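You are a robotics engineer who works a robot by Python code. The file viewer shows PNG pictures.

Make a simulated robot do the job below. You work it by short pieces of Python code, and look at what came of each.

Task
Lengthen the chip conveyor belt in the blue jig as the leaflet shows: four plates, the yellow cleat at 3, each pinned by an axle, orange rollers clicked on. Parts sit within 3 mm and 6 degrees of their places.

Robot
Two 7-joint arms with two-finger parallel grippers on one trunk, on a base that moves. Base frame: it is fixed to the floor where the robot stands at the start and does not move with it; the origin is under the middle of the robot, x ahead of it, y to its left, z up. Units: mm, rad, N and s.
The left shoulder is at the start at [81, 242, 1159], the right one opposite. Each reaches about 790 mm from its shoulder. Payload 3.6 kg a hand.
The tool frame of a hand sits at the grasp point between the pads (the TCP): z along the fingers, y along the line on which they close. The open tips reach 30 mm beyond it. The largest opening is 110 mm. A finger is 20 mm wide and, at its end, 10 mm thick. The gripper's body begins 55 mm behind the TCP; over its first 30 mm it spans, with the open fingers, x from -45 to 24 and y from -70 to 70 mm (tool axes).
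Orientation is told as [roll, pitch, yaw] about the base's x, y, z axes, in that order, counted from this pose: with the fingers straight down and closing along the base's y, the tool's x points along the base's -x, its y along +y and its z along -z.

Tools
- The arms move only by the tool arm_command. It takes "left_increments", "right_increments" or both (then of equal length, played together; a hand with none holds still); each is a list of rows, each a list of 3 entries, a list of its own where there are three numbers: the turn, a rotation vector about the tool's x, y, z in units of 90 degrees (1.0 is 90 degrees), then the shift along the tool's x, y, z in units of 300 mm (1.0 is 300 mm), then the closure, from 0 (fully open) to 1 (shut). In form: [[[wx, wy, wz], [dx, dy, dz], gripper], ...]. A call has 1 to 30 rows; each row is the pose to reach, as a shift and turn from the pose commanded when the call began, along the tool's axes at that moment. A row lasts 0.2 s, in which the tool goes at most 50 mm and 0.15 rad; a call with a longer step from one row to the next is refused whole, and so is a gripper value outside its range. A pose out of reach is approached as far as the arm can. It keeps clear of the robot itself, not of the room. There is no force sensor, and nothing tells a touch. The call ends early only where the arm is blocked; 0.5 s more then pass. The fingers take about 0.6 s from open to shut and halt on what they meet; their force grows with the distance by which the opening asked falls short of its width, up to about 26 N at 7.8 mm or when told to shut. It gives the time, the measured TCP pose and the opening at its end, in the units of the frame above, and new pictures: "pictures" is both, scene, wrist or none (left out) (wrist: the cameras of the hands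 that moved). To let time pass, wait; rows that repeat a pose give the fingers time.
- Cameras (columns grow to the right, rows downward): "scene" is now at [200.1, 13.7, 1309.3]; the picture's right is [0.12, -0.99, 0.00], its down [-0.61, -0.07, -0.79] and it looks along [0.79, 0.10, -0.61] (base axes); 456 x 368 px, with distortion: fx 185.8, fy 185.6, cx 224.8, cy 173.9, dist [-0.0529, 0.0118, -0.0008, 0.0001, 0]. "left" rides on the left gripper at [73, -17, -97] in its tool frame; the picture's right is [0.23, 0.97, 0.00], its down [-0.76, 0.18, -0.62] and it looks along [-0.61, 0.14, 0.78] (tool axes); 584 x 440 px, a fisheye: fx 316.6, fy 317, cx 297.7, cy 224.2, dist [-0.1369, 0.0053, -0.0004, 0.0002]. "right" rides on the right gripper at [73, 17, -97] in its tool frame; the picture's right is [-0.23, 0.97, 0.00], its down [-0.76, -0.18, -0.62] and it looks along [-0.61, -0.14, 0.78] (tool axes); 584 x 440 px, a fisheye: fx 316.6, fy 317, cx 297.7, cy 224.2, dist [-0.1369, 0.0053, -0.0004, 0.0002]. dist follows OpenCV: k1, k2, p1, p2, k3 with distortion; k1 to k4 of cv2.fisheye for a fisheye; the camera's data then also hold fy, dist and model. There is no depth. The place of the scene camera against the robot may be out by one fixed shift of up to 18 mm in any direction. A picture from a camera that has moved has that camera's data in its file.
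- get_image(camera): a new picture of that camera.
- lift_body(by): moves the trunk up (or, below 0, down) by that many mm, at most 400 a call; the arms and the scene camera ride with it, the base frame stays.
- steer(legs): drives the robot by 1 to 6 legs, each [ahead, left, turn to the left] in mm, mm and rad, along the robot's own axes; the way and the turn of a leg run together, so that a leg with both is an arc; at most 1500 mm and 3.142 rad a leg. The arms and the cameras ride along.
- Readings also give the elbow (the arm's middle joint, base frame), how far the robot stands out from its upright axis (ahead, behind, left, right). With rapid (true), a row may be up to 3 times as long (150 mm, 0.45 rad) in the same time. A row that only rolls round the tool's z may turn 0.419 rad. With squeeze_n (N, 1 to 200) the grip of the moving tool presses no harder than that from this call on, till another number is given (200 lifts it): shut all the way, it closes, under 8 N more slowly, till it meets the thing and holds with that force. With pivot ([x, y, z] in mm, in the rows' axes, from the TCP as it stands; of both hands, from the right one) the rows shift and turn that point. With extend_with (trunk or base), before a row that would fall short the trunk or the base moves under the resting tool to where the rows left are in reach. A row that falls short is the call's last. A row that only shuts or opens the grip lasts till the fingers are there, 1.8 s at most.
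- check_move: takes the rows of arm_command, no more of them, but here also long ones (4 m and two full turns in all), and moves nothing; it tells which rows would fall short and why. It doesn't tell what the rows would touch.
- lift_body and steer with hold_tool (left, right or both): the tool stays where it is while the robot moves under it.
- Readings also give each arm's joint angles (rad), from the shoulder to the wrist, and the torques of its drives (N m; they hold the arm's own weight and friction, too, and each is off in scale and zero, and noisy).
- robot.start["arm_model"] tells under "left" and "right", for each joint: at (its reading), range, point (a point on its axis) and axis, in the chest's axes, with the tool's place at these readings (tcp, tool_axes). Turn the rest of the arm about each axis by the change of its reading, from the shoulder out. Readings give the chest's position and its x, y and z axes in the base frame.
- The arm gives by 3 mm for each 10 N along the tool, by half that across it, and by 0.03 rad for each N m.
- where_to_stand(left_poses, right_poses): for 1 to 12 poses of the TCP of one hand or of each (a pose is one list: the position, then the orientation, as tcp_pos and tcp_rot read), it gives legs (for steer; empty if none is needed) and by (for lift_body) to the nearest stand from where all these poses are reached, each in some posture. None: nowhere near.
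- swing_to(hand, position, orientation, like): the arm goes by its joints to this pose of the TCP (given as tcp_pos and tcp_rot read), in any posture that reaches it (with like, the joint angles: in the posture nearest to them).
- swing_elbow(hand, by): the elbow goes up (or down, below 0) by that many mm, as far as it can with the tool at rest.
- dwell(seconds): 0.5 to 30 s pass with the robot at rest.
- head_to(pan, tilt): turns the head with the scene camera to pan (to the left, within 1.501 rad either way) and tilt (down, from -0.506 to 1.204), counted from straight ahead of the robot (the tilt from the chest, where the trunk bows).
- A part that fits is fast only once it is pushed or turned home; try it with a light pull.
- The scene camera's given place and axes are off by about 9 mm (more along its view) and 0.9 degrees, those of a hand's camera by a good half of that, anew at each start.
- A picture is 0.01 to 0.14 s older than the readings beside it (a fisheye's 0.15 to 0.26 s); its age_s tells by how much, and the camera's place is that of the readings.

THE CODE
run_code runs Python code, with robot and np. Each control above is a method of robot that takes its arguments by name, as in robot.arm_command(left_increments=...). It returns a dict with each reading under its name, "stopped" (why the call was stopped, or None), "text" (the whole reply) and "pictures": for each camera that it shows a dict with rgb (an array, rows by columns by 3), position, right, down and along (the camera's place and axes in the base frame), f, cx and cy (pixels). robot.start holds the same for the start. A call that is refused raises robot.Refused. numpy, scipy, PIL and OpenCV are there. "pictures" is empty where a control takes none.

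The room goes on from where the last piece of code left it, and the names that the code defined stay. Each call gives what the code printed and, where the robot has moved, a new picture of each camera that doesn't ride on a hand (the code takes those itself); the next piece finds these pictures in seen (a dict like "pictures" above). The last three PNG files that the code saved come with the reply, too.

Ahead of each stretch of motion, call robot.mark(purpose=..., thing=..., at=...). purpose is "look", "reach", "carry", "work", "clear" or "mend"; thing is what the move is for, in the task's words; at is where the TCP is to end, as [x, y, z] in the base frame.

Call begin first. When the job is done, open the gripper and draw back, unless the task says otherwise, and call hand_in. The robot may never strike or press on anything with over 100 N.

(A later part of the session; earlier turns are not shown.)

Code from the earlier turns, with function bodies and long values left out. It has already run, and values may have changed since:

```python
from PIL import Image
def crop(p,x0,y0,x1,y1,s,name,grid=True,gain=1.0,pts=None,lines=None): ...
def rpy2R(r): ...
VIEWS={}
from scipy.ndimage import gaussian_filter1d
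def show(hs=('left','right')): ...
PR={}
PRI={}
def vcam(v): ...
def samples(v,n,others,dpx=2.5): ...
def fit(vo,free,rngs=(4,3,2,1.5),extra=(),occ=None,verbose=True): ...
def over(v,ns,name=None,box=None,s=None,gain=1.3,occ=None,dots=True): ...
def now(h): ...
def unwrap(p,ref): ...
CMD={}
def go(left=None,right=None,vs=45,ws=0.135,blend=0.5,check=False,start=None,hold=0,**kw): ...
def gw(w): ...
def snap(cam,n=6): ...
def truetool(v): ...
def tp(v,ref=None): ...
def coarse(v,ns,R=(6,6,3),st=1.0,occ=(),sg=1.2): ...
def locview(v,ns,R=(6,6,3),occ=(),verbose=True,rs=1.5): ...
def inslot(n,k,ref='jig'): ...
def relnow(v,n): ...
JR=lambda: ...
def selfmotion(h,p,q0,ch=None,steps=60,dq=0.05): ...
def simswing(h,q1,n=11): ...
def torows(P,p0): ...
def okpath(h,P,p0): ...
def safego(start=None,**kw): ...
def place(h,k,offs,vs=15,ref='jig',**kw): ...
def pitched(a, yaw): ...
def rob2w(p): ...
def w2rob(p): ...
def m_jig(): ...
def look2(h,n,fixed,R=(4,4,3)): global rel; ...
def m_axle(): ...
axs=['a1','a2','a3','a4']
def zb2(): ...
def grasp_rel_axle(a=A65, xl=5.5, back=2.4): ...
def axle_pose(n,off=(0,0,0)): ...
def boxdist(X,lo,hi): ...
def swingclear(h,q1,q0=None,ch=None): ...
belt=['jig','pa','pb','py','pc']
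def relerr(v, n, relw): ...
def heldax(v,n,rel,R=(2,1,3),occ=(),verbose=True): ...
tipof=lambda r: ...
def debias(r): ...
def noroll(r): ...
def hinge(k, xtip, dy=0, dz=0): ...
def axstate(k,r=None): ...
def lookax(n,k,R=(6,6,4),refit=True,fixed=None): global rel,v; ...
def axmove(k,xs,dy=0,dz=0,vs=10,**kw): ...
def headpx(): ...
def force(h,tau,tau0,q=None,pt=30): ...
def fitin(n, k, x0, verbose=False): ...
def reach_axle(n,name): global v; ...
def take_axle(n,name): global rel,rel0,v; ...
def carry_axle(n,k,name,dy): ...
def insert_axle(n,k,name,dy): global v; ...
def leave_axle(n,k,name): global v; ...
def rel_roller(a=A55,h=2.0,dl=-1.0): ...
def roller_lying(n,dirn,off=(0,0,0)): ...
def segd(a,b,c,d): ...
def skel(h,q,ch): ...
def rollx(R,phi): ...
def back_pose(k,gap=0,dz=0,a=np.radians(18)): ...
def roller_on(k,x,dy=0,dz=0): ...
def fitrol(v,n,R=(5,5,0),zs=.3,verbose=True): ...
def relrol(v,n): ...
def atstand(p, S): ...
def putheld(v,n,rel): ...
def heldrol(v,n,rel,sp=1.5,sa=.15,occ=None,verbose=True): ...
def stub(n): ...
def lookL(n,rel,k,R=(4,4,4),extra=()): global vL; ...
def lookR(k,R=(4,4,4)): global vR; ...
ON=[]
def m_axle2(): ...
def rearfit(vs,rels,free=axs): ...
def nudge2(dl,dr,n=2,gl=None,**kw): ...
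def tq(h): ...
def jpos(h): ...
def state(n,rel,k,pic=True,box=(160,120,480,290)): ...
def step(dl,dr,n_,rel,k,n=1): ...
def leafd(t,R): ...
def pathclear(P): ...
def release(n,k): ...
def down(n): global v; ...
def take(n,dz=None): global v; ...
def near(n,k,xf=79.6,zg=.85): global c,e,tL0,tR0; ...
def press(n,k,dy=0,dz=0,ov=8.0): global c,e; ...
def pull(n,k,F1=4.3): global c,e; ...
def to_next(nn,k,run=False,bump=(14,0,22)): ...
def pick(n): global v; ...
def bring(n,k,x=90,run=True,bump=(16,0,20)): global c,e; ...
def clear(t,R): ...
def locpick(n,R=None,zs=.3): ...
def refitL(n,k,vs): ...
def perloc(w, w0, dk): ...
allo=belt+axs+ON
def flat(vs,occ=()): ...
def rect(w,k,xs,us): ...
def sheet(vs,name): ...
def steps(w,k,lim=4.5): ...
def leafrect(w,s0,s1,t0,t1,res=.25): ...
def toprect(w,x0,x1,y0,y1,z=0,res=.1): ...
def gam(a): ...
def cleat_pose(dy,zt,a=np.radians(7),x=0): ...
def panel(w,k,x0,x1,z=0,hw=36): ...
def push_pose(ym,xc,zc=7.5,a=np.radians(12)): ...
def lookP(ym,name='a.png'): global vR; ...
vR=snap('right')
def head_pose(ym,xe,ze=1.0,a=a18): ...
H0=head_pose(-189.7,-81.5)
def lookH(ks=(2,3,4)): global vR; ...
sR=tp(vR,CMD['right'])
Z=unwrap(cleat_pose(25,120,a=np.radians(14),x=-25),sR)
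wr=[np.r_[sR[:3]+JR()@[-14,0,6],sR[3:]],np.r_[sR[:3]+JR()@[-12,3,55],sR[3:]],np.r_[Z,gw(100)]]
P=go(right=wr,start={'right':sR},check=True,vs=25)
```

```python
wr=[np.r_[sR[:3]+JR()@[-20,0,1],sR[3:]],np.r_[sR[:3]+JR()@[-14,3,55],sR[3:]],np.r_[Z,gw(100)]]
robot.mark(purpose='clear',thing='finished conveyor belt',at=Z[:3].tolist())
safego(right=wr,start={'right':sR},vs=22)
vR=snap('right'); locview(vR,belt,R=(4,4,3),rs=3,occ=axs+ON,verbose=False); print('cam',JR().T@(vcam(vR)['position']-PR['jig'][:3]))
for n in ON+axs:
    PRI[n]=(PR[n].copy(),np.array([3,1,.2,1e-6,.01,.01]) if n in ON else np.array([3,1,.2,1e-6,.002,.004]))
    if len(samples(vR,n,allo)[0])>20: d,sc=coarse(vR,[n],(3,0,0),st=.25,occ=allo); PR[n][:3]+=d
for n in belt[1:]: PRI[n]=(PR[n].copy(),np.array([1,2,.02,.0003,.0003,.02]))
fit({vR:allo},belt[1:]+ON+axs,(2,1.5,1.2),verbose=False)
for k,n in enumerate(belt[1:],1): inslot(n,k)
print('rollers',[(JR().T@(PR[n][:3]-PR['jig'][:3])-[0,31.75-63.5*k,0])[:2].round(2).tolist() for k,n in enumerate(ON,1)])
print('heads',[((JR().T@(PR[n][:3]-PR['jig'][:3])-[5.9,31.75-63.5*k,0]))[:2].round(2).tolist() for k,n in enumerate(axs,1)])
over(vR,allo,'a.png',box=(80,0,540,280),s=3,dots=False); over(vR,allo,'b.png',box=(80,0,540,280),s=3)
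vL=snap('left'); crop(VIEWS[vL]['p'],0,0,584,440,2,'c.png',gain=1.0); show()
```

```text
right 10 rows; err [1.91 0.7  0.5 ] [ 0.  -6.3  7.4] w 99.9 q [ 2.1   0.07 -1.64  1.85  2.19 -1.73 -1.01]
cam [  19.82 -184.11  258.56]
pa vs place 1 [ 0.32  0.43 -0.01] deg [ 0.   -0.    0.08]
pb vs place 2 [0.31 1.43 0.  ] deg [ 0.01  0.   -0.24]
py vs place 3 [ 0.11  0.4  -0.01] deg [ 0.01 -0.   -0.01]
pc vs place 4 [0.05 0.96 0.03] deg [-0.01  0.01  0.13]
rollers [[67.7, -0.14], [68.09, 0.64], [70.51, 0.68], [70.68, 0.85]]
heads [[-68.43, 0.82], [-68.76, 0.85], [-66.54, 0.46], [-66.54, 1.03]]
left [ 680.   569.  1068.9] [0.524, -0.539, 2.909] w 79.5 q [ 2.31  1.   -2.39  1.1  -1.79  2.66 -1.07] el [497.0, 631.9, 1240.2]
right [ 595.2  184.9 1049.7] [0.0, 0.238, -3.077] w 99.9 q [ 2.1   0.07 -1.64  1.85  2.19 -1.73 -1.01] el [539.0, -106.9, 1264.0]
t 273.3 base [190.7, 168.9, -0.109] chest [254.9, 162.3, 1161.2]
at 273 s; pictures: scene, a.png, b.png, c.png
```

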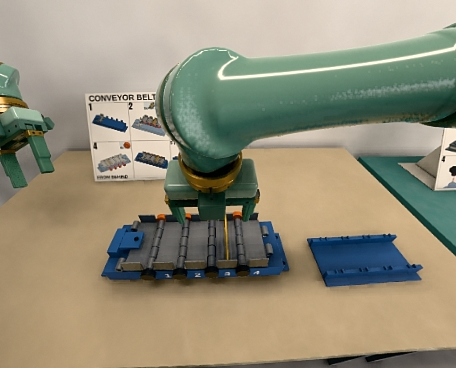

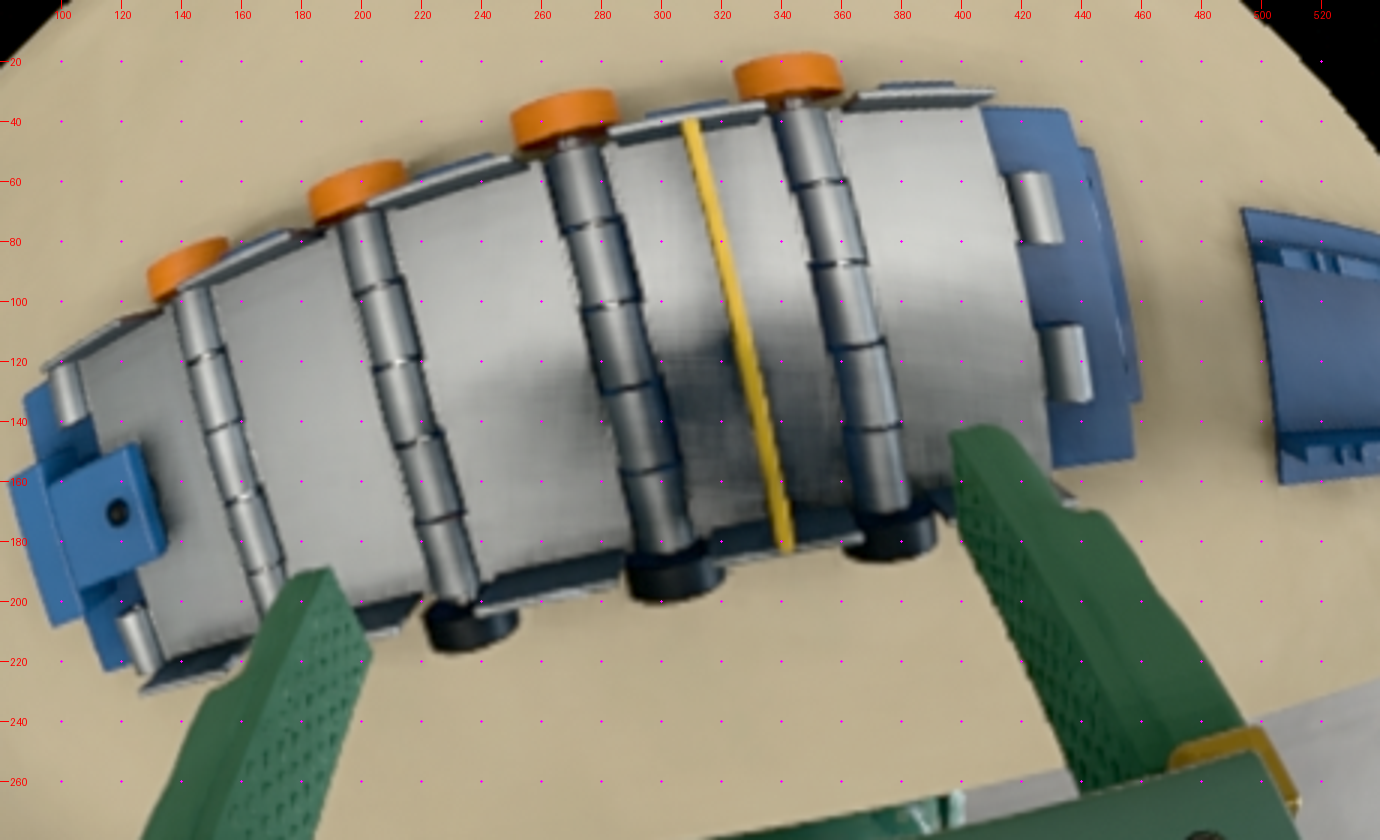

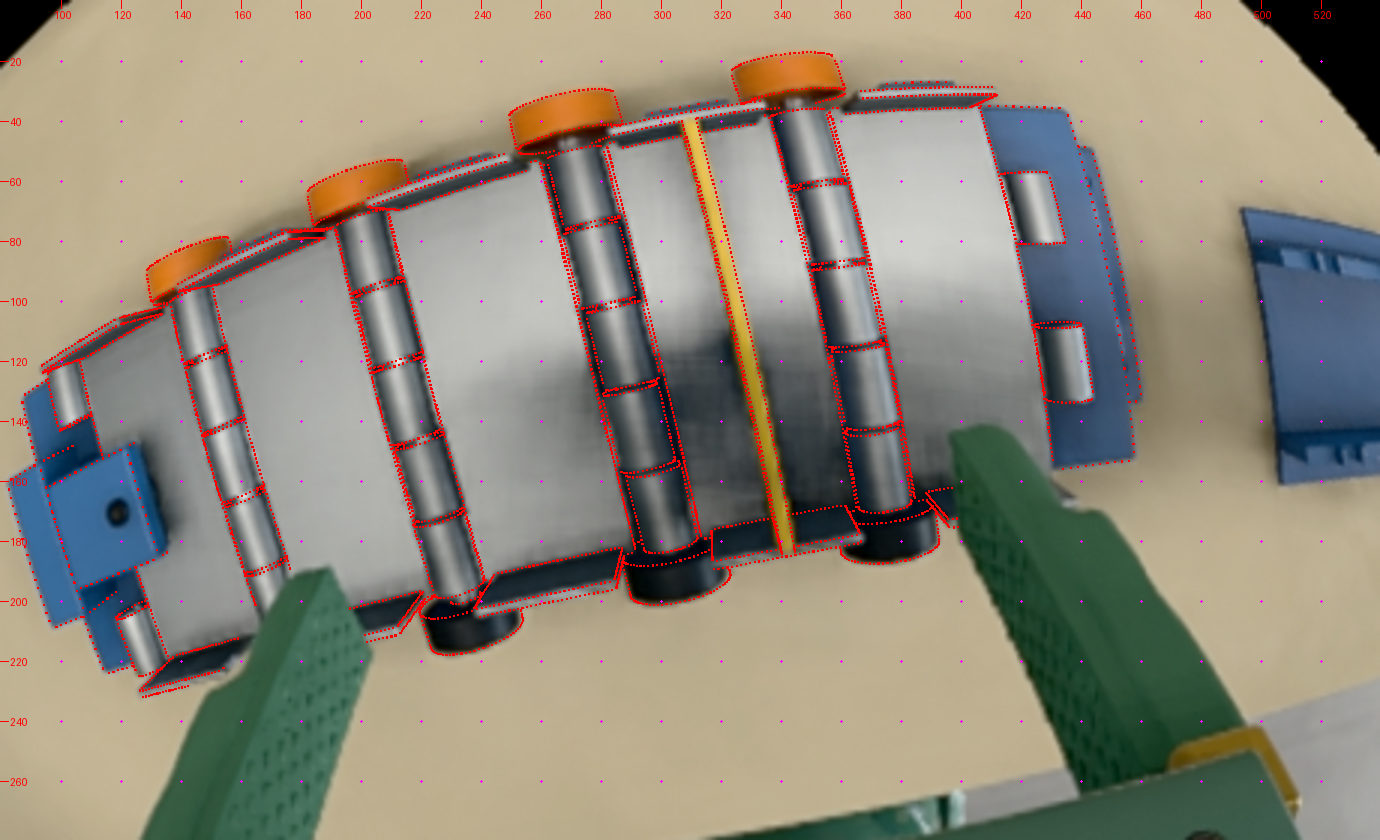

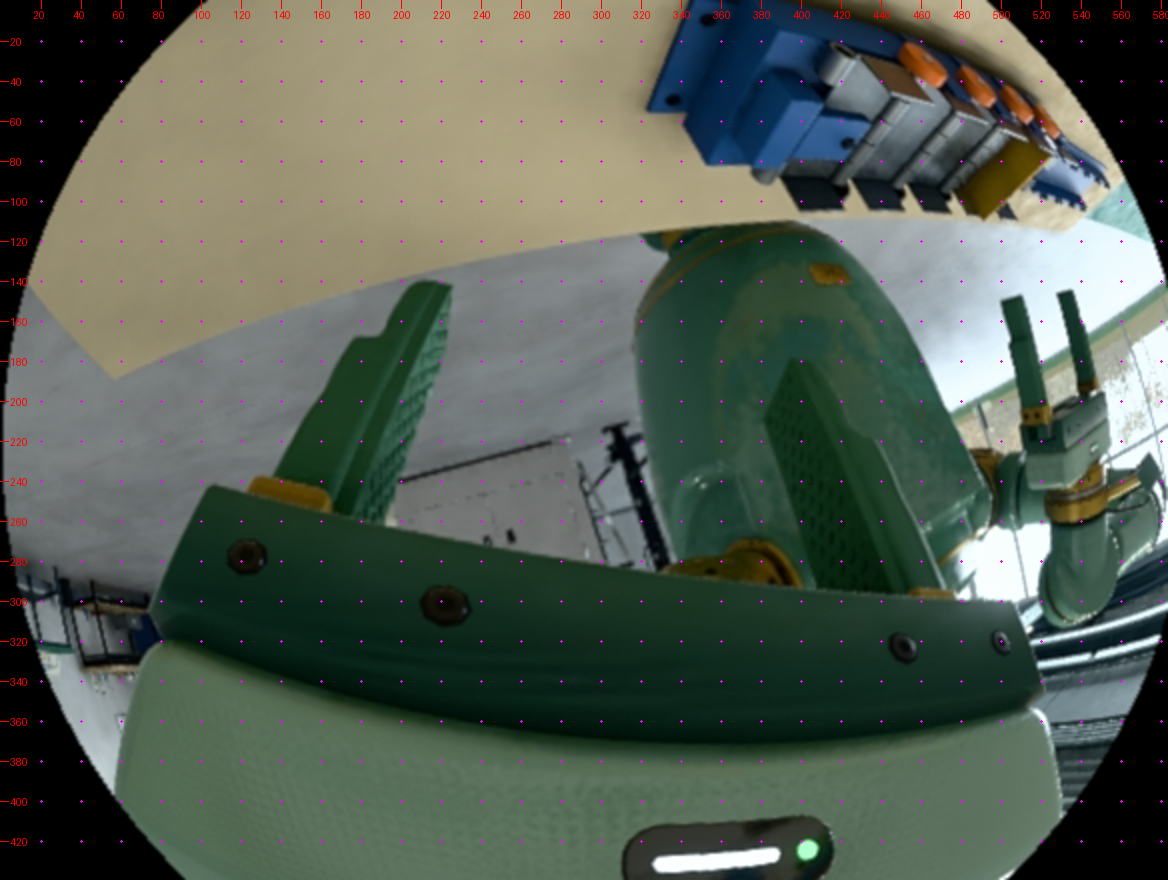

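```python
def leafmeas(w):
    a=leafrect(w,305,400,25,100,.05).astype(float); g=a.mean(2); org=(a[...,0]-a[...,2])
    col=gaussian_filter1d((org>60).sum(0).astype(float),20); out=[]
    from scipy.signal import find_peaks
    for j in find_peaks(col,height=40,distance=250)[0][:3]:
        m=np.where((org[:, max(0,j-110):j+110]>60).sum(0)>30)[0]; jc=int(m.mean())+max(0,j-110)
        pr=org[:,jc-70:jc+70].mean(1); w_=np.clip(pr-30,0,None); i0=w_.argmax(); s=slice(max(0,i0-70),i0+70); yr=(w_[s]*np.arange(len(w_))[s]).sum()/w_[s].sum()
        k=gaussian_filter1d(g[:,jc-25:jc+15].mean(1),3); L=[]
        for d in(194,338,481,625):
            c0=int(yr+d); s=np.arange(c0-35,c0+35); ww=np.clip(np.median(k[s])-k[s]-8,0,None); L.append((ww*s).sum()/ww.sum())
        sc=np.polyfit(np.arange(4),L,1)[0]/24.12; yc=np.mean(L)
        side=np.r_[np.arange(jc-80,jc-55),np.arange(jc+40,jc+65)]; h=g[:,side].mean(1); s=np.arange(int(yc+62.2*sc),int(yc+80*sc)); ww=np.clip(140-h[s],0,None)
        out.append((round((yc-yr)/sc,2),round((yc-(ww*s).sum()/ww.sum())/sc,2)))
    return out
for w in('L127','L128','L129'):
    try: print(w,'leaflet roller, head centres',leafmeas(w))
    except Exception as ex: print(w,ex)
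res=[]
for i in range(3):
    w=snap('right'); locview(w,belt,R=(2,2,2),rs=3,occ=axs+ON,verbose=False)
    for n in ON+axs: PRI[n]=(PR[n].copy(),PRI[n][1])
    fit({w:ON+axs},ON+axs,(2,1.5,1.2),occ=belt,verbose=False)
    res.append([[(JR().T@(PR[n][:3]-PR['jig'][:3])-[o,31.75-63.5*k,0])[:2] for k,n in enumerate(ns,1)] for ns,o in((ON,0),(axs,5.9))])
res=np.array(res).mean(0); mid=res.mean(0); print('axle middles x,y',mid.round(2)); print('distance incl. 0.75 sag',np.sqrt(((mid+[.15,0])**2).sum(1)+.56).round(2))
```

```text
L127 leaflet roller, head centres [(np.float64(69.1), np.float64(-68.48)), (np.float64(68.95), np.float64(-68.27)), (np.float64(69.01), np.float64(-68.28))]
L128 leaflet roller, head centres [(np.float64(69.11), np.float64(-68.57)), (np.float64(69.04), np.float64(-68.56)), (np.float64(68.71), np.float64(-68.73))]
L129 leaflet roller, head centres [(np.float64(68.91), np.float64(-68.43)), (np.float64(69.15), np.float64(-68.65)), (np.float64(67.15), np.float64(-68.35))]
axle middles x,y [[-0.39  0.51]
 [-0.44  0.75]
 [ 2.01  0.56]
 [ 2.1   0.89]]
distance incl. 0.75 sag [0.94 1.1  2.35 2.53]
at 273 s; pictures: none, as the robot has not moved
```

Request:
hand_in()

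```text
Handed in.
```

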